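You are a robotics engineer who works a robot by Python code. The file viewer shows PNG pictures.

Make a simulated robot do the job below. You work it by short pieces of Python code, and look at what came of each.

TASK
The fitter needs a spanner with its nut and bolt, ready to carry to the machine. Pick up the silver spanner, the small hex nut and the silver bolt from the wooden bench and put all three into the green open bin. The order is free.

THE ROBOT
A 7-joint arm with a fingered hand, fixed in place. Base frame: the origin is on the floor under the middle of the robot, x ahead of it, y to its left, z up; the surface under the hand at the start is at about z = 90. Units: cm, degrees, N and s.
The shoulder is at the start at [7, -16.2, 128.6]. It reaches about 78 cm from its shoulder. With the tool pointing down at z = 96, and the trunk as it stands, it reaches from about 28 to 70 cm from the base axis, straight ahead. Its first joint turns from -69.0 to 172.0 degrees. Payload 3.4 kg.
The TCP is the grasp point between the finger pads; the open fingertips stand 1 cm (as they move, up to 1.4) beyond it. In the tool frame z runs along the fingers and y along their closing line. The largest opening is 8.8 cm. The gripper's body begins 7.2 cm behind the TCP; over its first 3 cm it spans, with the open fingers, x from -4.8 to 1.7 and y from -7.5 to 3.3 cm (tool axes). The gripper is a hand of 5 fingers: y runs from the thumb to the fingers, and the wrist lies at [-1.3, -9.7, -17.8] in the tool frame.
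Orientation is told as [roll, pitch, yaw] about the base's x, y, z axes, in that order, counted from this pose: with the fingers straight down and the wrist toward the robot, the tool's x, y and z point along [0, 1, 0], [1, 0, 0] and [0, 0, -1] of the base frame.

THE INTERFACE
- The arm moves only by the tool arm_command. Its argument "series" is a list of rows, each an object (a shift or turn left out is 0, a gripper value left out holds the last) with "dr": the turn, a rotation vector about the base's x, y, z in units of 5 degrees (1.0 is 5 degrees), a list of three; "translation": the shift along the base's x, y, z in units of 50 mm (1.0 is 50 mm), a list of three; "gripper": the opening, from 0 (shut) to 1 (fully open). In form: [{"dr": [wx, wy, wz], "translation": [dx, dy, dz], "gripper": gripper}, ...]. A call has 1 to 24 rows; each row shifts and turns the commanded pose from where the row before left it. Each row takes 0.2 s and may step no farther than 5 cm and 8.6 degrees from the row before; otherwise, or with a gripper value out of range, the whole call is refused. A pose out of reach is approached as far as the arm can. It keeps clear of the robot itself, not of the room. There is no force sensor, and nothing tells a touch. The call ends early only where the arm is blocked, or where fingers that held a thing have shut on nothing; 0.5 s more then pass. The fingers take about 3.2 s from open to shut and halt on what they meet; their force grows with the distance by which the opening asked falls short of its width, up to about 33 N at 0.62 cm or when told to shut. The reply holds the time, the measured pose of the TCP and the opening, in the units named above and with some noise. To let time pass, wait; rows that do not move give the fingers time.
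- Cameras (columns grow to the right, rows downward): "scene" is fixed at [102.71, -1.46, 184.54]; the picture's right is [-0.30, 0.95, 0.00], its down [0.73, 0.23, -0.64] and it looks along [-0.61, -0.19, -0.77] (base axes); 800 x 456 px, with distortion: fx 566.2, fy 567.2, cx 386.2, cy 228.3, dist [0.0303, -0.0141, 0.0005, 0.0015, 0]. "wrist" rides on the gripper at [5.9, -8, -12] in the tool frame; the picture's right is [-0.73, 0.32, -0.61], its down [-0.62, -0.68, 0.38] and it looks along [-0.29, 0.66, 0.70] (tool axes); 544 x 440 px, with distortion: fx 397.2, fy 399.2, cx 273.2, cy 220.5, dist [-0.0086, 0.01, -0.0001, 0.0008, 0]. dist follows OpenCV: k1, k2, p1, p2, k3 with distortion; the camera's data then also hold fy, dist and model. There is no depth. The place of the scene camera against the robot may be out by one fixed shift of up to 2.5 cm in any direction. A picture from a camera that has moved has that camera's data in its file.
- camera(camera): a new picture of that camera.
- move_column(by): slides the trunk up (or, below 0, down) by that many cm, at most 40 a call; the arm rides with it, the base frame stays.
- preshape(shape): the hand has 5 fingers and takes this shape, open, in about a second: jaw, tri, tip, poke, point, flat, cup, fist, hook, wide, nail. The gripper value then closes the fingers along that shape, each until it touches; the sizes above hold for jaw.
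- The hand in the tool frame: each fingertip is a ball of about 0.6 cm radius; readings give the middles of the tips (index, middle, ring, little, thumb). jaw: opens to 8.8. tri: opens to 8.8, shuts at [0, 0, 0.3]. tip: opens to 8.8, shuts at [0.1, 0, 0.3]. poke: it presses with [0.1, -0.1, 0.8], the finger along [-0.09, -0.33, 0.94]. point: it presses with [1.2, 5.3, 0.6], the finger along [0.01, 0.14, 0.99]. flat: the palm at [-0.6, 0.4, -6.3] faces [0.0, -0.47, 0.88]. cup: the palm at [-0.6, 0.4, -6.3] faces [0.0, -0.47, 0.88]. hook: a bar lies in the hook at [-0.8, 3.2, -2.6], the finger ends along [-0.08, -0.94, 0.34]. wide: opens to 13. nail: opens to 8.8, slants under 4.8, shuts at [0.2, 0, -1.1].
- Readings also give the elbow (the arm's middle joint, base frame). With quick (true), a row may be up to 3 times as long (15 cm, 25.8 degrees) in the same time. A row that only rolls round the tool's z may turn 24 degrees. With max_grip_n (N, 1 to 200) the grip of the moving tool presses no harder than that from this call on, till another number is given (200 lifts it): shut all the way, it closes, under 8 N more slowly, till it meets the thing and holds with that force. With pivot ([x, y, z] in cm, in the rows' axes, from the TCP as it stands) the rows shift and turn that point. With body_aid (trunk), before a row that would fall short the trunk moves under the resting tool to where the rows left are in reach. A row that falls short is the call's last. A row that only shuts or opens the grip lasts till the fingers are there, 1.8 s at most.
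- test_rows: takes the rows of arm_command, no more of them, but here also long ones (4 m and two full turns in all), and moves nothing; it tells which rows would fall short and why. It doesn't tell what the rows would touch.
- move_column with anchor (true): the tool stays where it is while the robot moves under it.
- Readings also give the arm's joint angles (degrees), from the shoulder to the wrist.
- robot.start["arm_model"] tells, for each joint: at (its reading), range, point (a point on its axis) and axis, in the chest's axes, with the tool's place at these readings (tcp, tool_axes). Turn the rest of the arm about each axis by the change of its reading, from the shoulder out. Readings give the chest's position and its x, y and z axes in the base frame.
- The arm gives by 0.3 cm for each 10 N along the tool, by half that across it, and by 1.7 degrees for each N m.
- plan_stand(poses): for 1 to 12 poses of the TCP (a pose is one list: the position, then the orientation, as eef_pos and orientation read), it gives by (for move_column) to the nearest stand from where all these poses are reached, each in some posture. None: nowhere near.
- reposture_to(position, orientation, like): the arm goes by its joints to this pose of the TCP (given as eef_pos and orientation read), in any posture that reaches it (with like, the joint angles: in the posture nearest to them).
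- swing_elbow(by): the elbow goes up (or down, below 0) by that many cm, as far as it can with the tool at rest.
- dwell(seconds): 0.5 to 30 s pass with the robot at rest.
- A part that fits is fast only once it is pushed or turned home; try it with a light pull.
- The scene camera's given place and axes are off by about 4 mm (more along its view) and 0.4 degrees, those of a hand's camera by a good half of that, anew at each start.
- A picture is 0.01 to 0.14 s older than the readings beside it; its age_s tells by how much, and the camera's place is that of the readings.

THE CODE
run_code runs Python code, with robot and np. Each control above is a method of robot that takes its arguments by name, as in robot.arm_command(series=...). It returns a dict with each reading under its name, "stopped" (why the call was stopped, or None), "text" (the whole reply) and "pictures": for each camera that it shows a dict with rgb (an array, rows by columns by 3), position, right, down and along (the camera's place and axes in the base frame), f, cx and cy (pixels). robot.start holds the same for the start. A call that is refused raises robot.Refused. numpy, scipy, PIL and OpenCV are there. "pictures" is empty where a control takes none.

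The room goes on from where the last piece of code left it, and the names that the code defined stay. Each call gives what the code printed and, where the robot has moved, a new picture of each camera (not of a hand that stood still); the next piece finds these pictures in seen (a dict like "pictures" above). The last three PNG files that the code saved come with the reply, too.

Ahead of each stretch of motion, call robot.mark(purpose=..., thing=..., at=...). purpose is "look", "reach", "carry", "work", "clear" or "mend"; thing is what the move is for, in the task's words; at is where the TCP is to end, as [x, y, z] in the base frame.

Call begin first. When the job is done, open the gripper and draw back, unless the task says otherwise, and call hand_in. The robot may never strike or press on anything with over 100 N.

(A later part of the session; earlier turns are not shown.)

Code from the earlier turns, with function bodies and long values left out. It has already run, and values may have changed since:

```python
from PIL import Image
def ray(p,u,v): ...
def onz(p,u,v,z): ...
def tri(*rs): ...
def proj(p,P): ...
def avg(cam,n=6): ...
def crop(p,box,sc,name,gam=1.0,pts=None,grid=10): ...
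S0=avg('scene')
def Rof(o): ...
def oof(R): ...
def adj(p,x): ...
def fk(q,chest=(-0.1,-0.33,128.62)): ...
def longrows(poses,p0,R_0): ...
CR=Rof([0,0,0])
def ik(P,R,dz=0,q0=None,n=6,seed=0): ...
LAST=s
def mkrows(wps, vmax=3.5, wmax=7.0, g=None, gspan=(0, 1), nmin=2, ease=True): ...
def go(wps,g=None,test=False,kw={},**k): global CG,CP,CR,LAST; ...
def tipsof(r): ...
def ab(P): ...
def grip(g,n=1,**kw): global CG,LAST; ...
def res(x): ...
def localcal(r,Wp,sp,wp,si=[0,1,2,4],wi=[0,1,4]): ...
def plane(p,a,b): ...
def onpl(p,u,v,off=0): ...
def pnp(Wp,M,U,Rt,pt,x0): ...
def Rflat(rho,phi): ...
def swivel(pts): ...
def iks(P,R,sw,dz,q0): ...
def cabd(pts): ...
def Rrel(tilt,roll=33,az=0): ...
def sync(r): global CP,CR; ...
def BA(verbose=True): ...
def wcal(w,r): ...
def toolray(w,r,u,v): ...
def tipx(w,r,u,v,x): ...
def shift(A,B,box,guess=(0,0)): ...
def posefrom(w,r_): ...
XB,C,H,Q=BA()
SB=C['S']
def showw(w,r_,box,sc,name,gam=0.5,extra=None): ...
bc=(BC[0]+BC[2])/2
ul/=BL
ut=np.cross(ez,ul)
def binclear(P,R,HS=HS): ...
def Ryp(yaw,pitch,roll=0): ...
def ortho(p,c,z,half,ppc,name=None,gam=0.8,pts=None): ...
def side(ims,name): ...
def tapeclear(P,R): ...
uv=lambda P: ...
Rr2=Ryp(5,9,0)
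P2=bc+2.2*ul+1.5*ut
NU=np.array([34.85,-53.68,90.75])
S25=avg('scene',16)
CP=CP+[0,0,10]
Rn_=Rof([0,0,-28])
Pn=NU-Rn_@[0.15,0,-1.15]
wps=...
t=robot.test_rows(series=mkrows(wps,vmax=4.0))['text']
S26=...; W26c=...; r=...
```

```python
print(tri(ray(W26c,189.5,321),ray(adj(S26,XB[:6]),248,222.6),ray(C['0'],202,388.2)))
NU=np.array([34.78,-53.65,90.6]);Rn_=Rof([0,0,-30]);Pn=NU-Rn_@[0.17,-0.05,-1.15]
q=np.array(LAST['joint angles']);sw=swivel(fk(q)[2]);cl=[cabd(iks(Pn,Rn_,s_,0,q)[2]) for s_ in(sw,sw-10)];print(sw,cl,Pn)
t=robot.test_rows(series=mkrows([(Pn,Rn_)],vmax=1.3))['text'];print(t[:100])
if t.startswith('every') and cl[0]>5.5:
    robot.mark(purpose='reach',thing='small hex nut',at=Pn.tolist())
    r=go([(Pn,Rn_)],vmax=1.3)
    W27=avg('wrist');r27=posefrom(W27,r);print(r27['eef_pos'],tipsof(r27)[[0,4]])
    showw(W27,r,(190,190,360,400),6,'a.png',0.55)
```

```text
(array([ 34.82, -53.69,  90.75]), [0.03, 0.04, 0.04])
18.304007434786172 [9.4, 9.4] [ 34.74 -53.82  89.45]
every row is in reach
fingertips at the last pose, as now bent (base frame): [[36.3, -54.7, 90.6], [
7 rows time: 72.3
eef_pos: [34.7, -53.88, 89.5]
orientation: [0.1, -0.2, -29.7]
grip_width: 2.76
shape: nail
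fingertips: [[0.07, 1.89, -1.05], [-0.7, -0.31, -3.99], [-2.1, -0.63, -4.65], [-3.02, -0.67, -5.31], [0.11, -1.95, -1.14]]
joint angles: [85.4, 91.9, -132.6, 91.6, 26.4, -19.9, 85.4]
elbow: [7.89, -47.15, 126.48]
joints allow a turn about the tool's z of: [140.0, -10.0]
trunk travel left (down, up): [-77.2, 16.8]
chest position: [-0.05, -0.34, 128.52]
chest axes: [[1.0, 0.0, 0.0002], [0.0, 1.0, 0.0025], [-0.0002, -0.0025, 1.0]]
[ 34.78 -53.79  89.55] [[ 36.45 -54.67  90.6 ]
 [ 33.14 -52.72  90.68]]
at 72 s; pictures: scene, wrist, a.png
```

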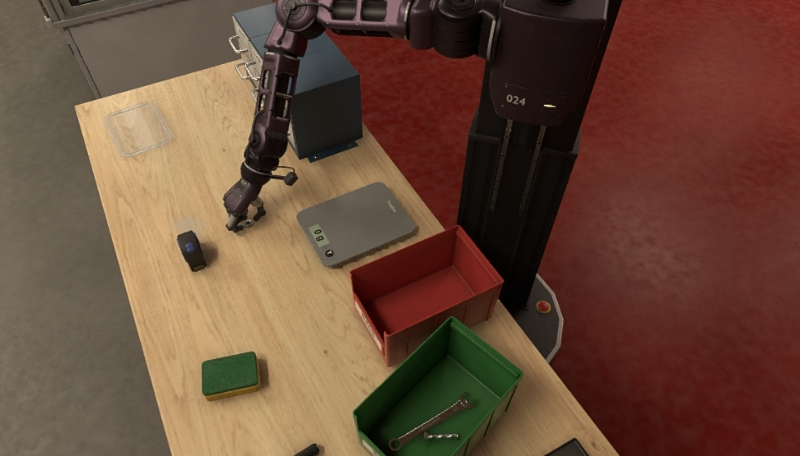

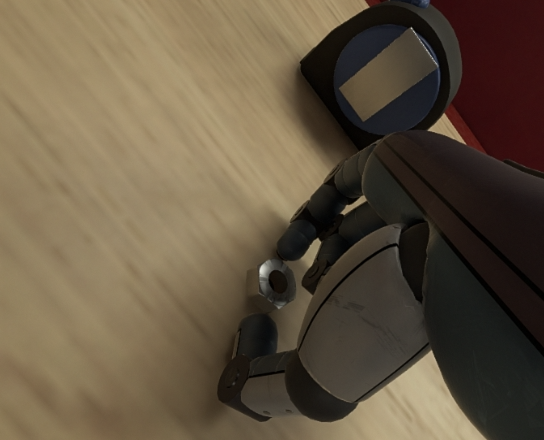

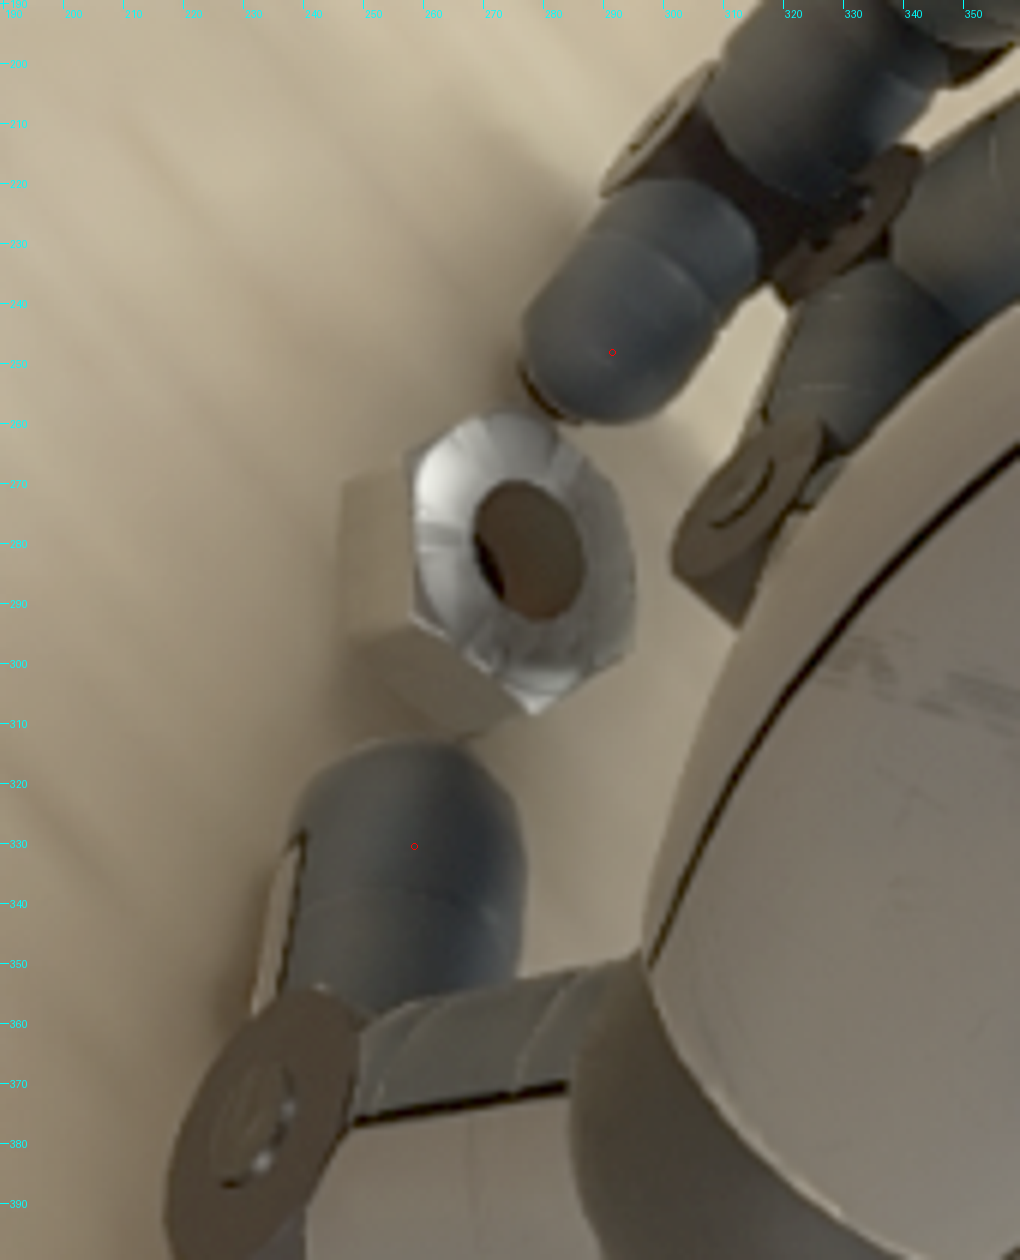

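```python
r=robot.arm_command(series=[dict(translation=[0,0,-0.13/5]),dict(gripper=0.0)],max_grip_n=5);CP=CP-[0,0,0.13];CG=0.0;print(r['text'][:260])
W28=avg('wrist',3);showw(W28,r,(190,190,360,400),5,'a.png',0.55)
if r['grip_width']>0.9:
    robot.mark(purpose='carry',thing='small hex nut',at=[66,-5,91])
    r=go([(CP+[0,0,2.4],CR)],vmax=0.8,ease=False)
    W29=avg('wrist',3);showw(W29,r,(190,190,360,400),5,'b.png',0.55)
```

```text
time: 74.0
eef_pos: [34.64, -53.86, 89.44]
orientation: [0.0, -0.2, -29.7]
grip_width: 1.4
shape: nail
fingertips: [[0.31, 1.15, -1.13], [-0.67, -0.28, -4.52], [-2.12, -0.61, -5.03], [-2.98, -0.65, -5.57], [0.16, -1.36, -1.16]]
joint angles: [85.4, 91.8, -132.
3 rows time: 75.1
eef_pos: [34.68, -53.78, 91.8]
orientation: [0.0, -0.1, -29.7]
grip_width: 1.28
shape: nail
fingertips: [[0.31, 1.15, -1.13], [-0.62, -0.16, -4.86], [-2.08, -0.47, -5.46], [-3.15, -0.48, -5.79], [0.16, -1.36, -1.16]]
joint angles: [85.3, 95.8, -126.4, 95.0, 37.1, -23.6, 71.5]
elbow: [5.77, -47.08, 127.0]
joints allow a turn about the tool's z of: [130.0, -10.0]
trunk travel left (down, up): [-77.2, 16.8]
chest position: [-0.05, -0.37, 128.51]
chest axes: [[1.0, 0.0, 0.0002], [0.0, 1.0, 0.0027], [-0.0002, -0.0027, 1.0]]
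at 75 s; pictures: scene, wrist, a.png, b.png
```

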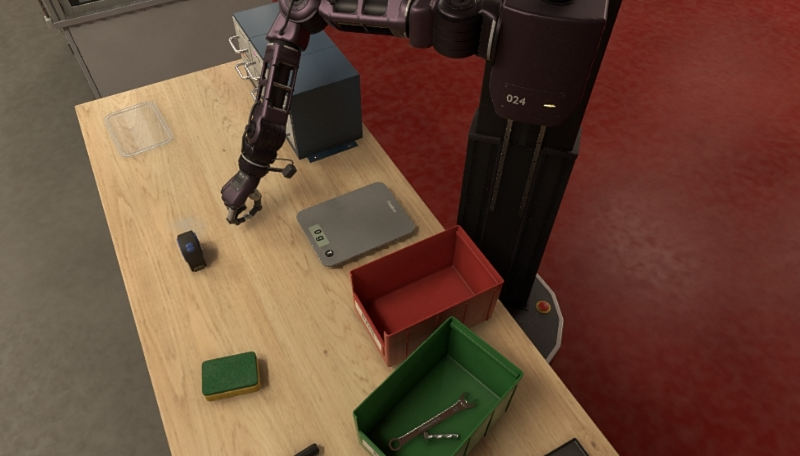

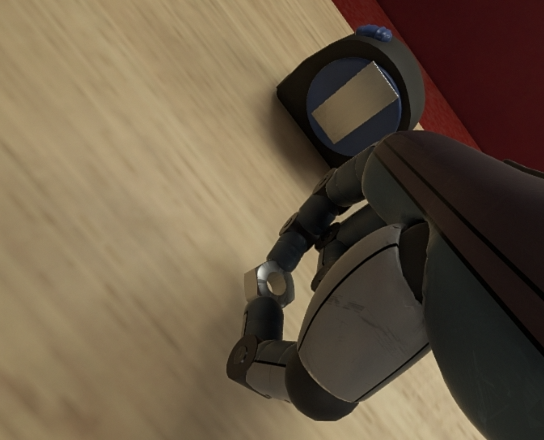

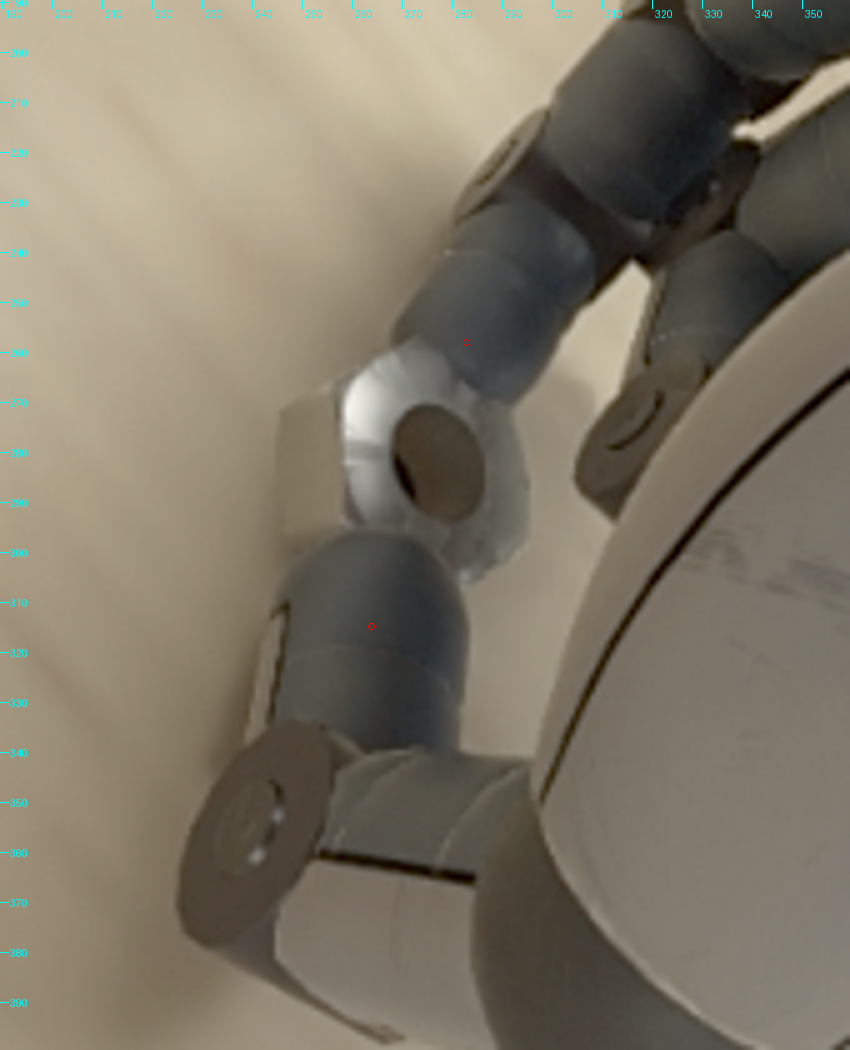

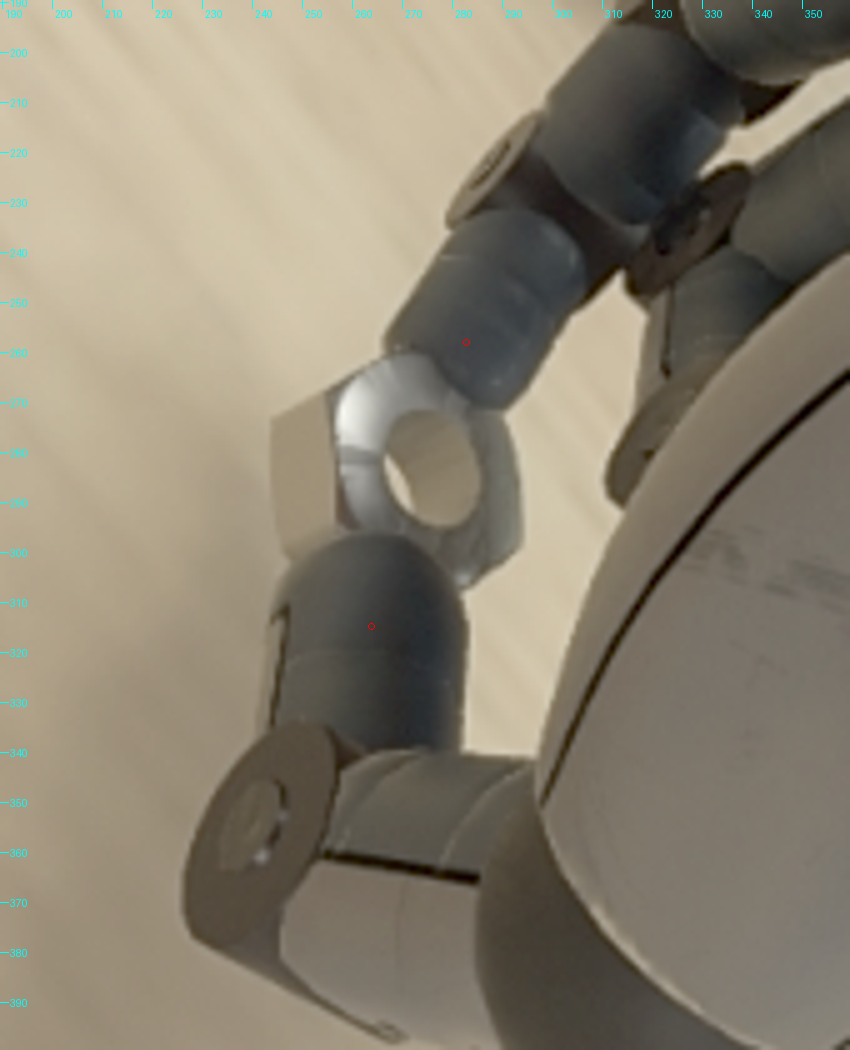

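```python
cands=[]
for yaw in(-25,-15,-5,5):
  for pitch in(6,10,14):
    for roll in(-6,-10,-14):
      for u,v in[(-1.0,-2.1),(0,-2.3)]:
        R=Ryp(yaw,pitch,roll);P=bc+u*ul+v*ut;P[2]=91.6;P=P-R@[0.2,-0.1,-0.9]
        cands.append((binclear(P,R).min(),yaw,pitch,roll,P))
cands.sort(key=lambda c:-c[0]);ok=None
for c,yaw,pitch,roll,P in cands[:10]:
    t=robot.test_rows(series=longrows([[37.5,-50.5,100,0,0,-29],[46,-38,107.5,roll/3,pitch/3,-25],[P[0],P[1],106,roll,pitch,yaw],[*P,roll,pitch,yaw]],CP,CR))['text'].split('\n')[0]
    print(round(c,1),yaw,pitch,roll,P,t)
    if t.startswith('every') and c>0.8: ok=(yaw,pitch,roll,P);break
if ok:
    yaw,pitch,roll,P3=ok;Rr3=Ryp(yaw,pitch,roll)
    print([binclear(P3+[0,0,h],Rr3).min().round(1) for h in range(0,15,2)])
```

```text
0.4 -15 14 -10 [64.   -6.1  90.75] every row is in reach
0.4 -5 14 -10 [64.05 -6.13 90.75] every row is in reach
0.4 -15 10 -10 [64.05 -6.11 90.74] every row is in reach
0.4 -15 14 -10 [63.19 -5.47 90.75] every row is in reach
0.3 -15 14 -6 [63.2  -5.41 90.73] every row is in reach
0.1 -15 10 -6 [63.26 -5.42 90.72] every row is in reach
0.1 5 14 -10 [64.11 -6.15 90.75] every row is in reach
0.1 -5 14 -14 [64.05 -6.19 90.78] every row is in reach
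0.1 -15 14 -6 [64.01 -6.04 90.73] every row is in reach
-0.0 -5 14 -6 [63.25 -5.44 90.73] every row is in reach
at 75 s; pictures: scene, wrist
```

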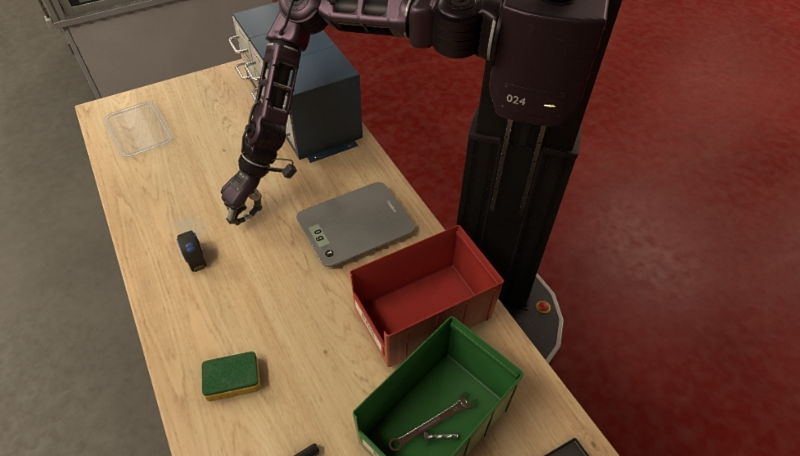

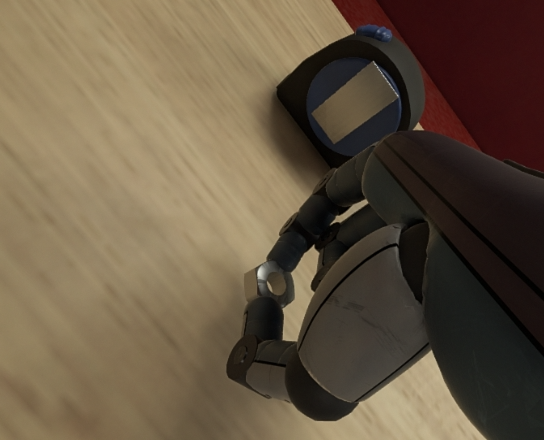

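```python
sp=[uv(onz(SB,394,444,90.9)),uv(onz(SB,467,401,90.7))];bo=[uv(onz(SB,427,435,91)),uv(onz(SB,459,437,90.8))];print(sp,bo)
def segd(p,a,b): t=np.clip((p-a)@(b-a)/((b-a)@(b-a)),0,1);return np.linalg.norm(p-a-t*(b-a))
cands=[]
for u in np.arange(-3,6.1,0.5):
 for v in np.arange(-2.5,2.6,0.25):
  p=np.array([u,v])
  if segd(p,*sp)<1.75 or segd(p,*bo)<1.6 or np.linalg.norm(p-bo[0])<2.0: continue
  for yaw in(-15,-5,5,15,25):
   for pitch in(5,10,15):
    for roll in(0,-5,-10):
        R=Ryp(yaw,pitch,roll);P=bc+u*ul+v*ut;P[2]=91.6;P=P-R@[0.2,-0.1,-0.9]
        if np.linalg.norm(P+R@[-1.3,-9.7,-17.8]-[7.1,-16.1,128.5])<58: cands.append((binclear(P,R).min(),yaw,pitch,roll,P,u,v))
cands.sort(key=lambda c:-c[0]);ok=None
for c,yaw,pitch,roll,P,u,v in cands[:6]:
    t=robot.test_rows(series=longrows([[37.5,-50.5,100,0,0,-29],[46,-38,107.5,roll/3,pitch/3,-20],[P[0],P[1],106,roll,pitch,yaw],[*P,roll,pitch,yaw]],CP,CR))['text'].split('\n')[0]
    print(round(c,1),yaw,pitch,roll,P,u,v,t,binclear(P,Ryp(yaw,pitch,roll)).round(1))
```

```text
[array([ 7.62, -2.33]), array([-6.54,  1.62])] [array([2.75, 0.6 ]), array([-0.78,  4.57])]
0.9 5 15 0 [65.13 -1.71 90.7 ] -1.0 2.0 would fall short: row 4 (row 4: the arm is stretched; short by 1.5 cm and 0.0 degrees; the last pose is in reach with the trunk moved by -5.0 cm; with body_aid the robot looks for a place from which the rows are in reach) [1.4 2.3 4.7 3.1 4.3 5.  1.3 0.9 4.8 5.5 4.5 2.3 3.9]
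0.8 -5 15 0 [65.09 -1.69 90.7 ] -1.0 2.0 would fall short: row 4 (row 4: the arm is stretched; short by 1.0 cm and 0.0 degrees; the last pose is in reach with the trunk moved by -5.0 cm; with body_aid the robot looks for a place from which the rows are in reach) [0.8 2.6 5.1 3.2 4.  4.6 1.9 1.5 5.3 5.1 4.  2.4 3.3]
0.7 -5 15 0 [65.21 -1.46 90.7 ] -1.0 2.25 would fall short: row 4 (row 4: the arm is stretched; short by 1.9 cm and 0.0 degrees; the last pose is in reach with the trunk moved by -5.0 cm; with body_aid the robot looks for a place from which the rows are in reach) [0.7 2.8 5.2 2.9 3.7 4.3 1.7 1.2 5.5 5.3 4.3 2.2 3.1]
0.7 -5 15 0 [64.32 -1.01 90.7 ] -2.0 2.25 every row is in reach [0.7 2.8 4.7 2.9 3.7 4.3 1.7 1.2 5.5 5.3 4.3 2.2 3.1]
0.7 -5 15 0 [64.76 -1.24 90.7 ] -1.5 2.25 would fall short: row 4 (row 4: the arm is stretched; short by 0.5 cm and 0.0 degrees; the last pose is in reach with the trunk moved by -5.0 cm; with body_aid the robot looks for a place from which the rows are in reach) [0.7 2.8 5.  2.9 3.7 4.3 1.7 1.2 5.5 5.3 4.3 2.2 3.1]
0.7 -15 15 -5 [62.57 -4.4  90.72] -2.0 -1.5 every row is in reach [0.9 0.8 4.4 0.7 3.3 3.5 5.4 5.1 1.4 1.1 0.8 4.5 4.1]
at 75 s; pictures: scene, wrist
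```

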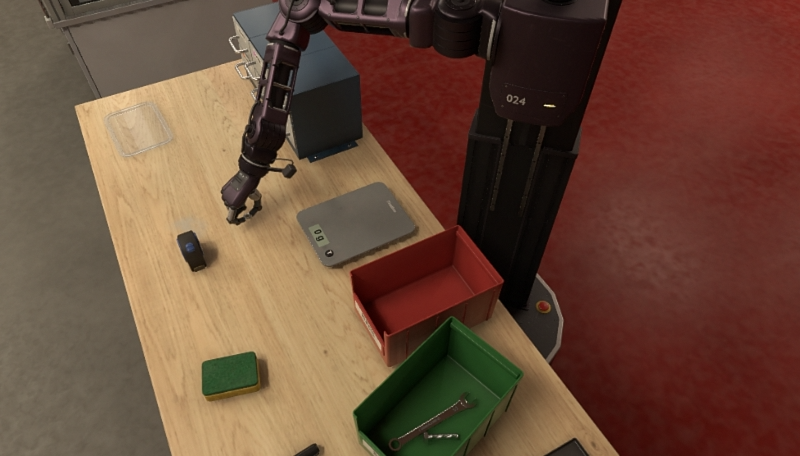

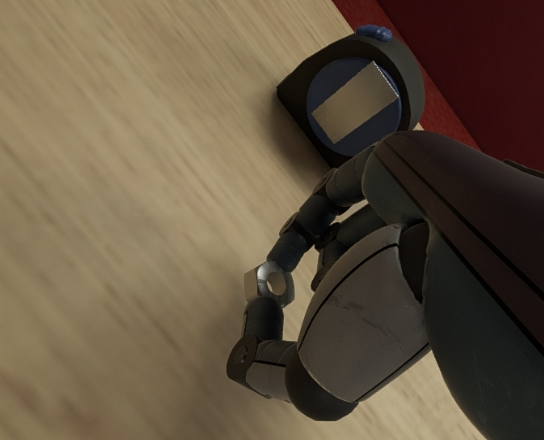

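```python
P3=np.array([62.9,-4.45,91.1]);Rr3=Ryp(-15,15,-5);print([binclear(P3+[0,0,h],Rr3).min().round(1) for h in range(0,15,2)],binclear(P3,Rr3).round(1))
top=P3+[0.3,0.6,14.5]
wps=[([37.5,-50.5,100],Rof([0,1,-29])),([46,-38,107.5],Rof([-2,5,-25])),([58,-16,108.5],Rof([-4,11,-18])),(top,Ryp(-15,13,-5))]
t=robot.test_rows(series=mkrows(wps,vmax=3.9)+longrows([[*P3,-5,15,-15]],top,Ryp(-15,13,-5)))['text'];print(t[:200])
if t.startswith('every'):
    robot.mark(purpose='carry',thing='small hex nut',at=P3.tolist())
    r=go(wps,vmax=3.9)
    if not r['stopped'] and r['grip_width']>0.6:
        r=go([(P3,Rr3)],vmax=2.6)
```

```text
[np.float64(0.8), np.float64(0.9), np.float64(1.0), np.float64(1.2), np.float64(1.2), np.float64(1.2), np.float64(2.3), np.float64(4.0)] [1.3 1.1 4.8 0.8 3.4 3.6 5.5 5.  1.5 1.2 0.9 4.6 4.6]
every row is in reach
fingertips at the last pose, as now bent (base frame): [[64.2, -4.4, 91.9], [63.8, -5.0, 95.9], [63.3, -6.3, 96.6], [63.2, -7.2, 97.1], [61.9, -3.9, 92.6]]
19 rows time: 79.9
eef_pos: [63.2, -3.82, 105.51]
orientation: [-4.9, 13.2, -14.8]
grip_width: 1.27
shape: nail
fingertips: [[0.31, 1.15, -1.13], [-0.62, -0.16, -4.86], [-2.08, -0.47, -5.46], [-3.15, -0.48, -5.79], [0.16, -1.36, -1.16]]
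joint angles: [95.1, 8.8, -110.7, 56.6, 81.2, -69.1, 65.0]
elbow: [38.05, -18.22, 130.6]
joints allow a turn about the tool's z of: [30.0, -70.0]
trunk travel left (down, up): [-77.2, 16.8]
chest position: [0.21, -0.08, 128.8]
chest axes: [[1.0, 0.0002, -0.0011], [-0.0002, 1.0, 0.0005], [0.0011, -0.0005, 1.0]]
8 rows time: 82.6
eef_pos: [62.91, -4.42, 91.09]
orientation: [-4.8, 15.0, -14.7]
grip_width: 1.18
shape: nail
fingertips: [[0.31, 1.15, -1.13], [-0.62, -0.16, -4.86], [-2.08, -0.47, -5.46], [-3.15, -0.48, -5.79], [0.34, -1.44, -1.18]]
joint angles: [78.5, 2.2, -114.6, 38.5, 79.1, -56.4, 60.3]
elbow: [37.01, -14.73, 121.08]
joints allow a turn about the tool's z of: [10.0, -50.0]
trunk travel left (down, up): [-77.2, 16.8]
chest position: [0.07, -0.21, 128.6]
chest axes: [[1.0, 0.0, -0.0014], [0.0, 1.0, 0.0009], [0.0014, -0.0009, 1.0]]
at 83 s; pictures: scene, wrist
```

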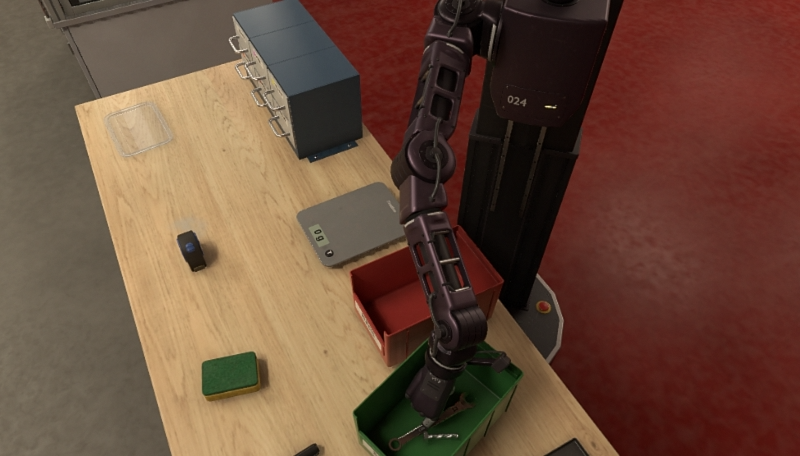

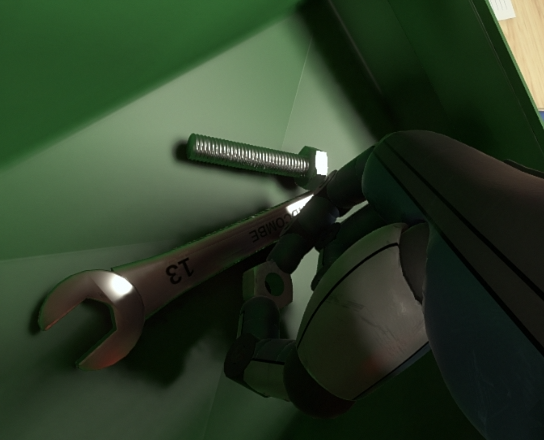

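```python
end=np.array([52,-22,116.])
robot.mark(purpose='clear',thing='small hex nut',at=end.tolist())
r=grip(0.33)
W30=avg('wrist',2);crop(W30,(0,80,400,440),2,'b.png',0.6,grid=0)
wps=[(P3+[0.2,0.4,8],Rr3),(top,Ryp(-15,13,-5)),(end,Rof([0,0,-15]))]
t=robot.test_rows(series=mkrows(wps,vmax=3.6))['text'];print(t[:100])
if t.startswith('every'):
    r=go(wps,vmax=3.6,g=1.0,gspan=(0.55,0.8))
    SF=avg('scene');crop(SF,(340,300,540,456),5,'a.png',0.7,grid=0)
    d=np.abs(SF['rgb'].astype(float)/SF['rgb'].mean()-S0['rgb']/S0['rgb'].mean()).max(2);Image.fromarray(np.clip(d*400,0,255).astype(np.uint8)).save('c.png')
```

```text
time: 84.0
eef_pos: [62.81, -4.47, 91.15]
orientation: [-4.8, 15.0, -14.7]
grip_width: 2.93
shape: nail
fingertips: [[0.09, 2.12, -0.98], [-0.66, -0.32, -4.0], [-2.03, -0.65, -4.78], [-3.01, -0.65, -5.37], [0.19, -2.09, -1.13]]
joint angles: [78.6, 2.4, -114.6, 38.9, 78.9, -56.5, 60.5]
elbow: [36.97, -15.1, 121.55]
joints allow a turn about the tool's z of: [10.0, -50.0]
trunk travel left (down, up): [-77.2, 16.8]
chest position: [0.06, -0.21, 128.61]
chest axes: [[1.0, 0.0, -0.0013], [0.0, 1.0, 0.0009], [0.0013, -0.0009, 1.0]]
every row is in reach
fingertips at the last pose, as now bent (base frame): [[54.0, -22.4, 117.1], 
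13 rows time: 87.1
eef_pos: [51.79, -21.91, 116.14]
orientation: [0.3, 0.4, -14.6]
grip_width: 7.76
shape: nail
fingertips: [[0.13, 4.95, 0.17], [-0.68, -0.3, -3.89], [-2.11, -0.64, -4.67], [-3.03, -0.68, -5.2], [-0.05, -5.0, 0.11]]
joint angles: [121.0, 54.7, -119.0, 114.6, 68.3, -69.5, 78.7]
elbow: [24.73, -39.99, 137.69]
joints allow a turn about the tool's z of: [60.0, -110.0]
trunk travel left (down, up): [-77.2, 16.8]
chest position: [0.14, -0.27, 128.71]
chest axes: [[1.0, 0.0, -0.0007], [0.0, 1.0, 0.002], [0.0007, -0.002, 1.0]]
at 88 s; pictures: scene, wrist, b.png, a.png, c.png
```

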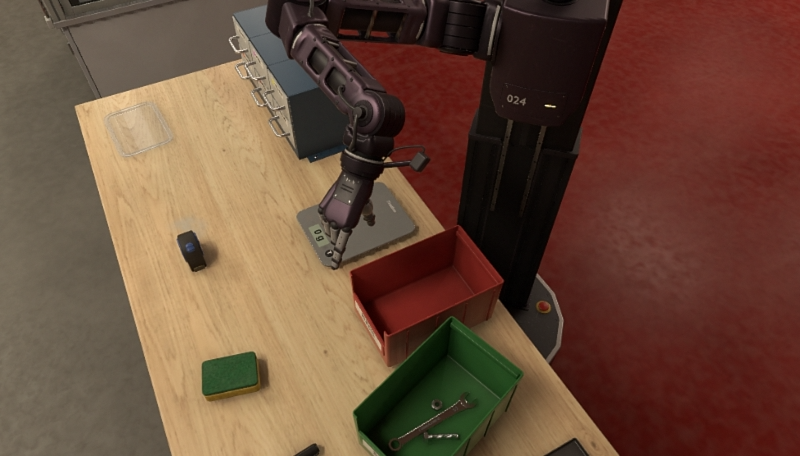

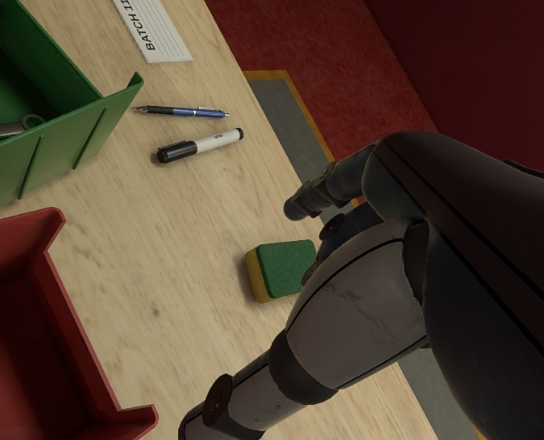

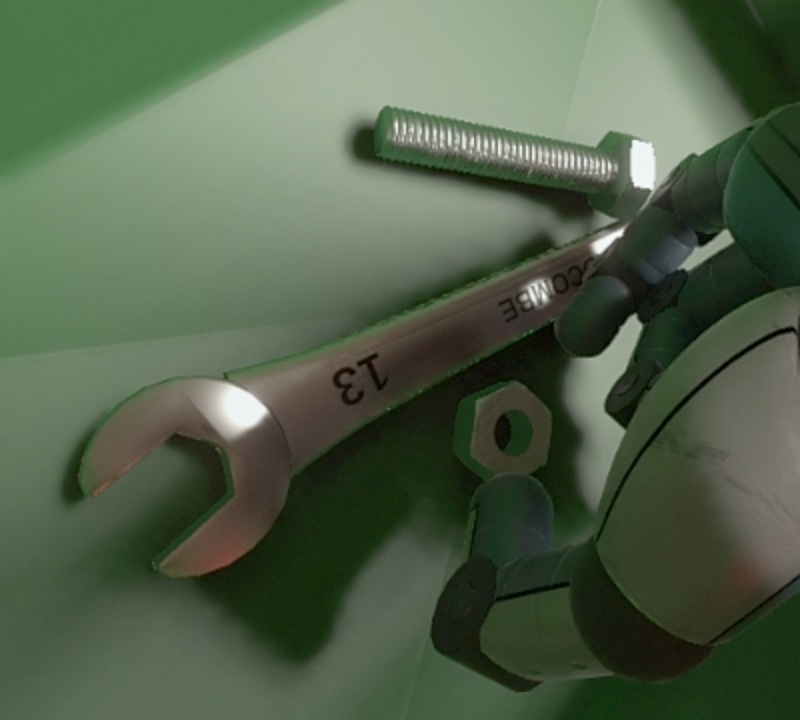

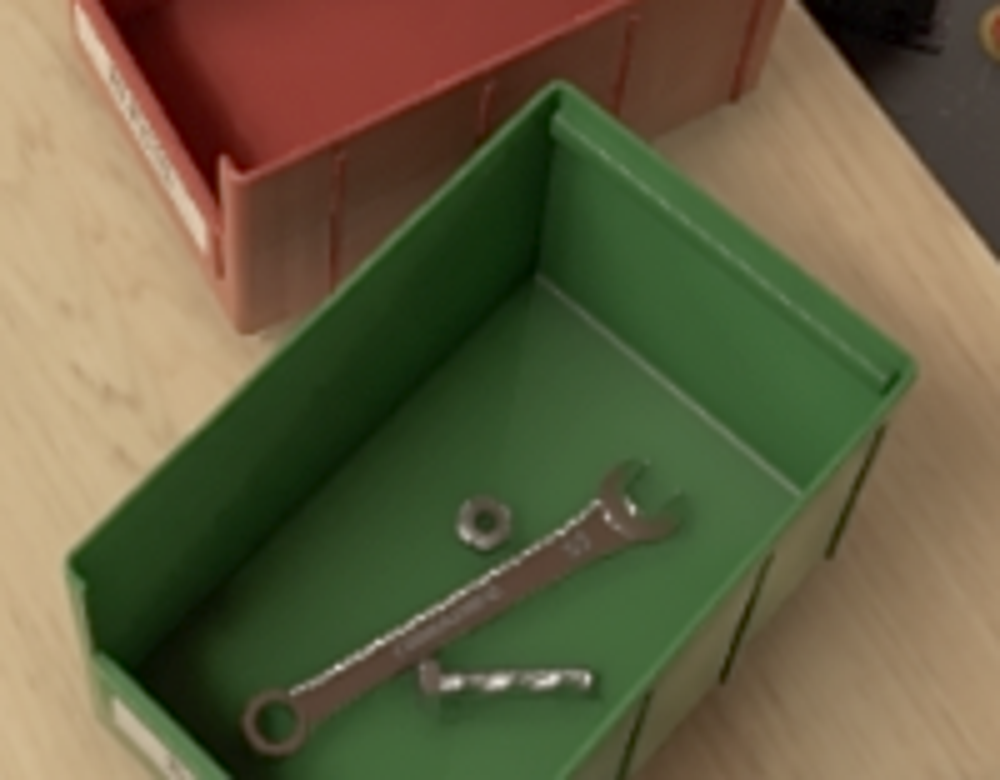

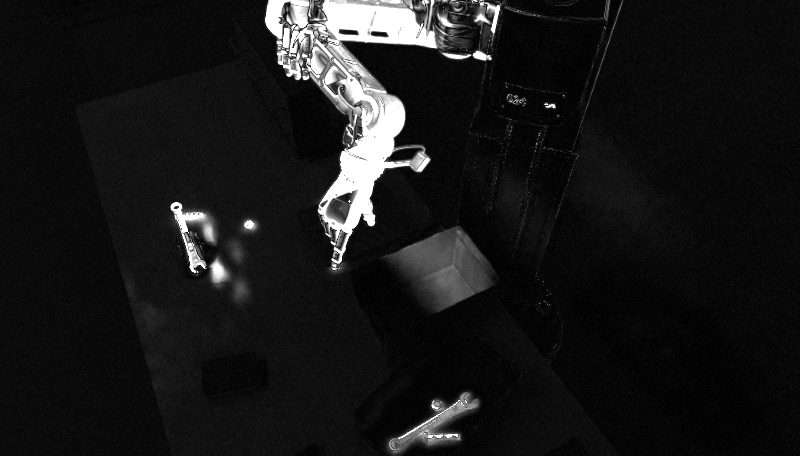

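Request:
hand_in()

```text
Handed in.
```

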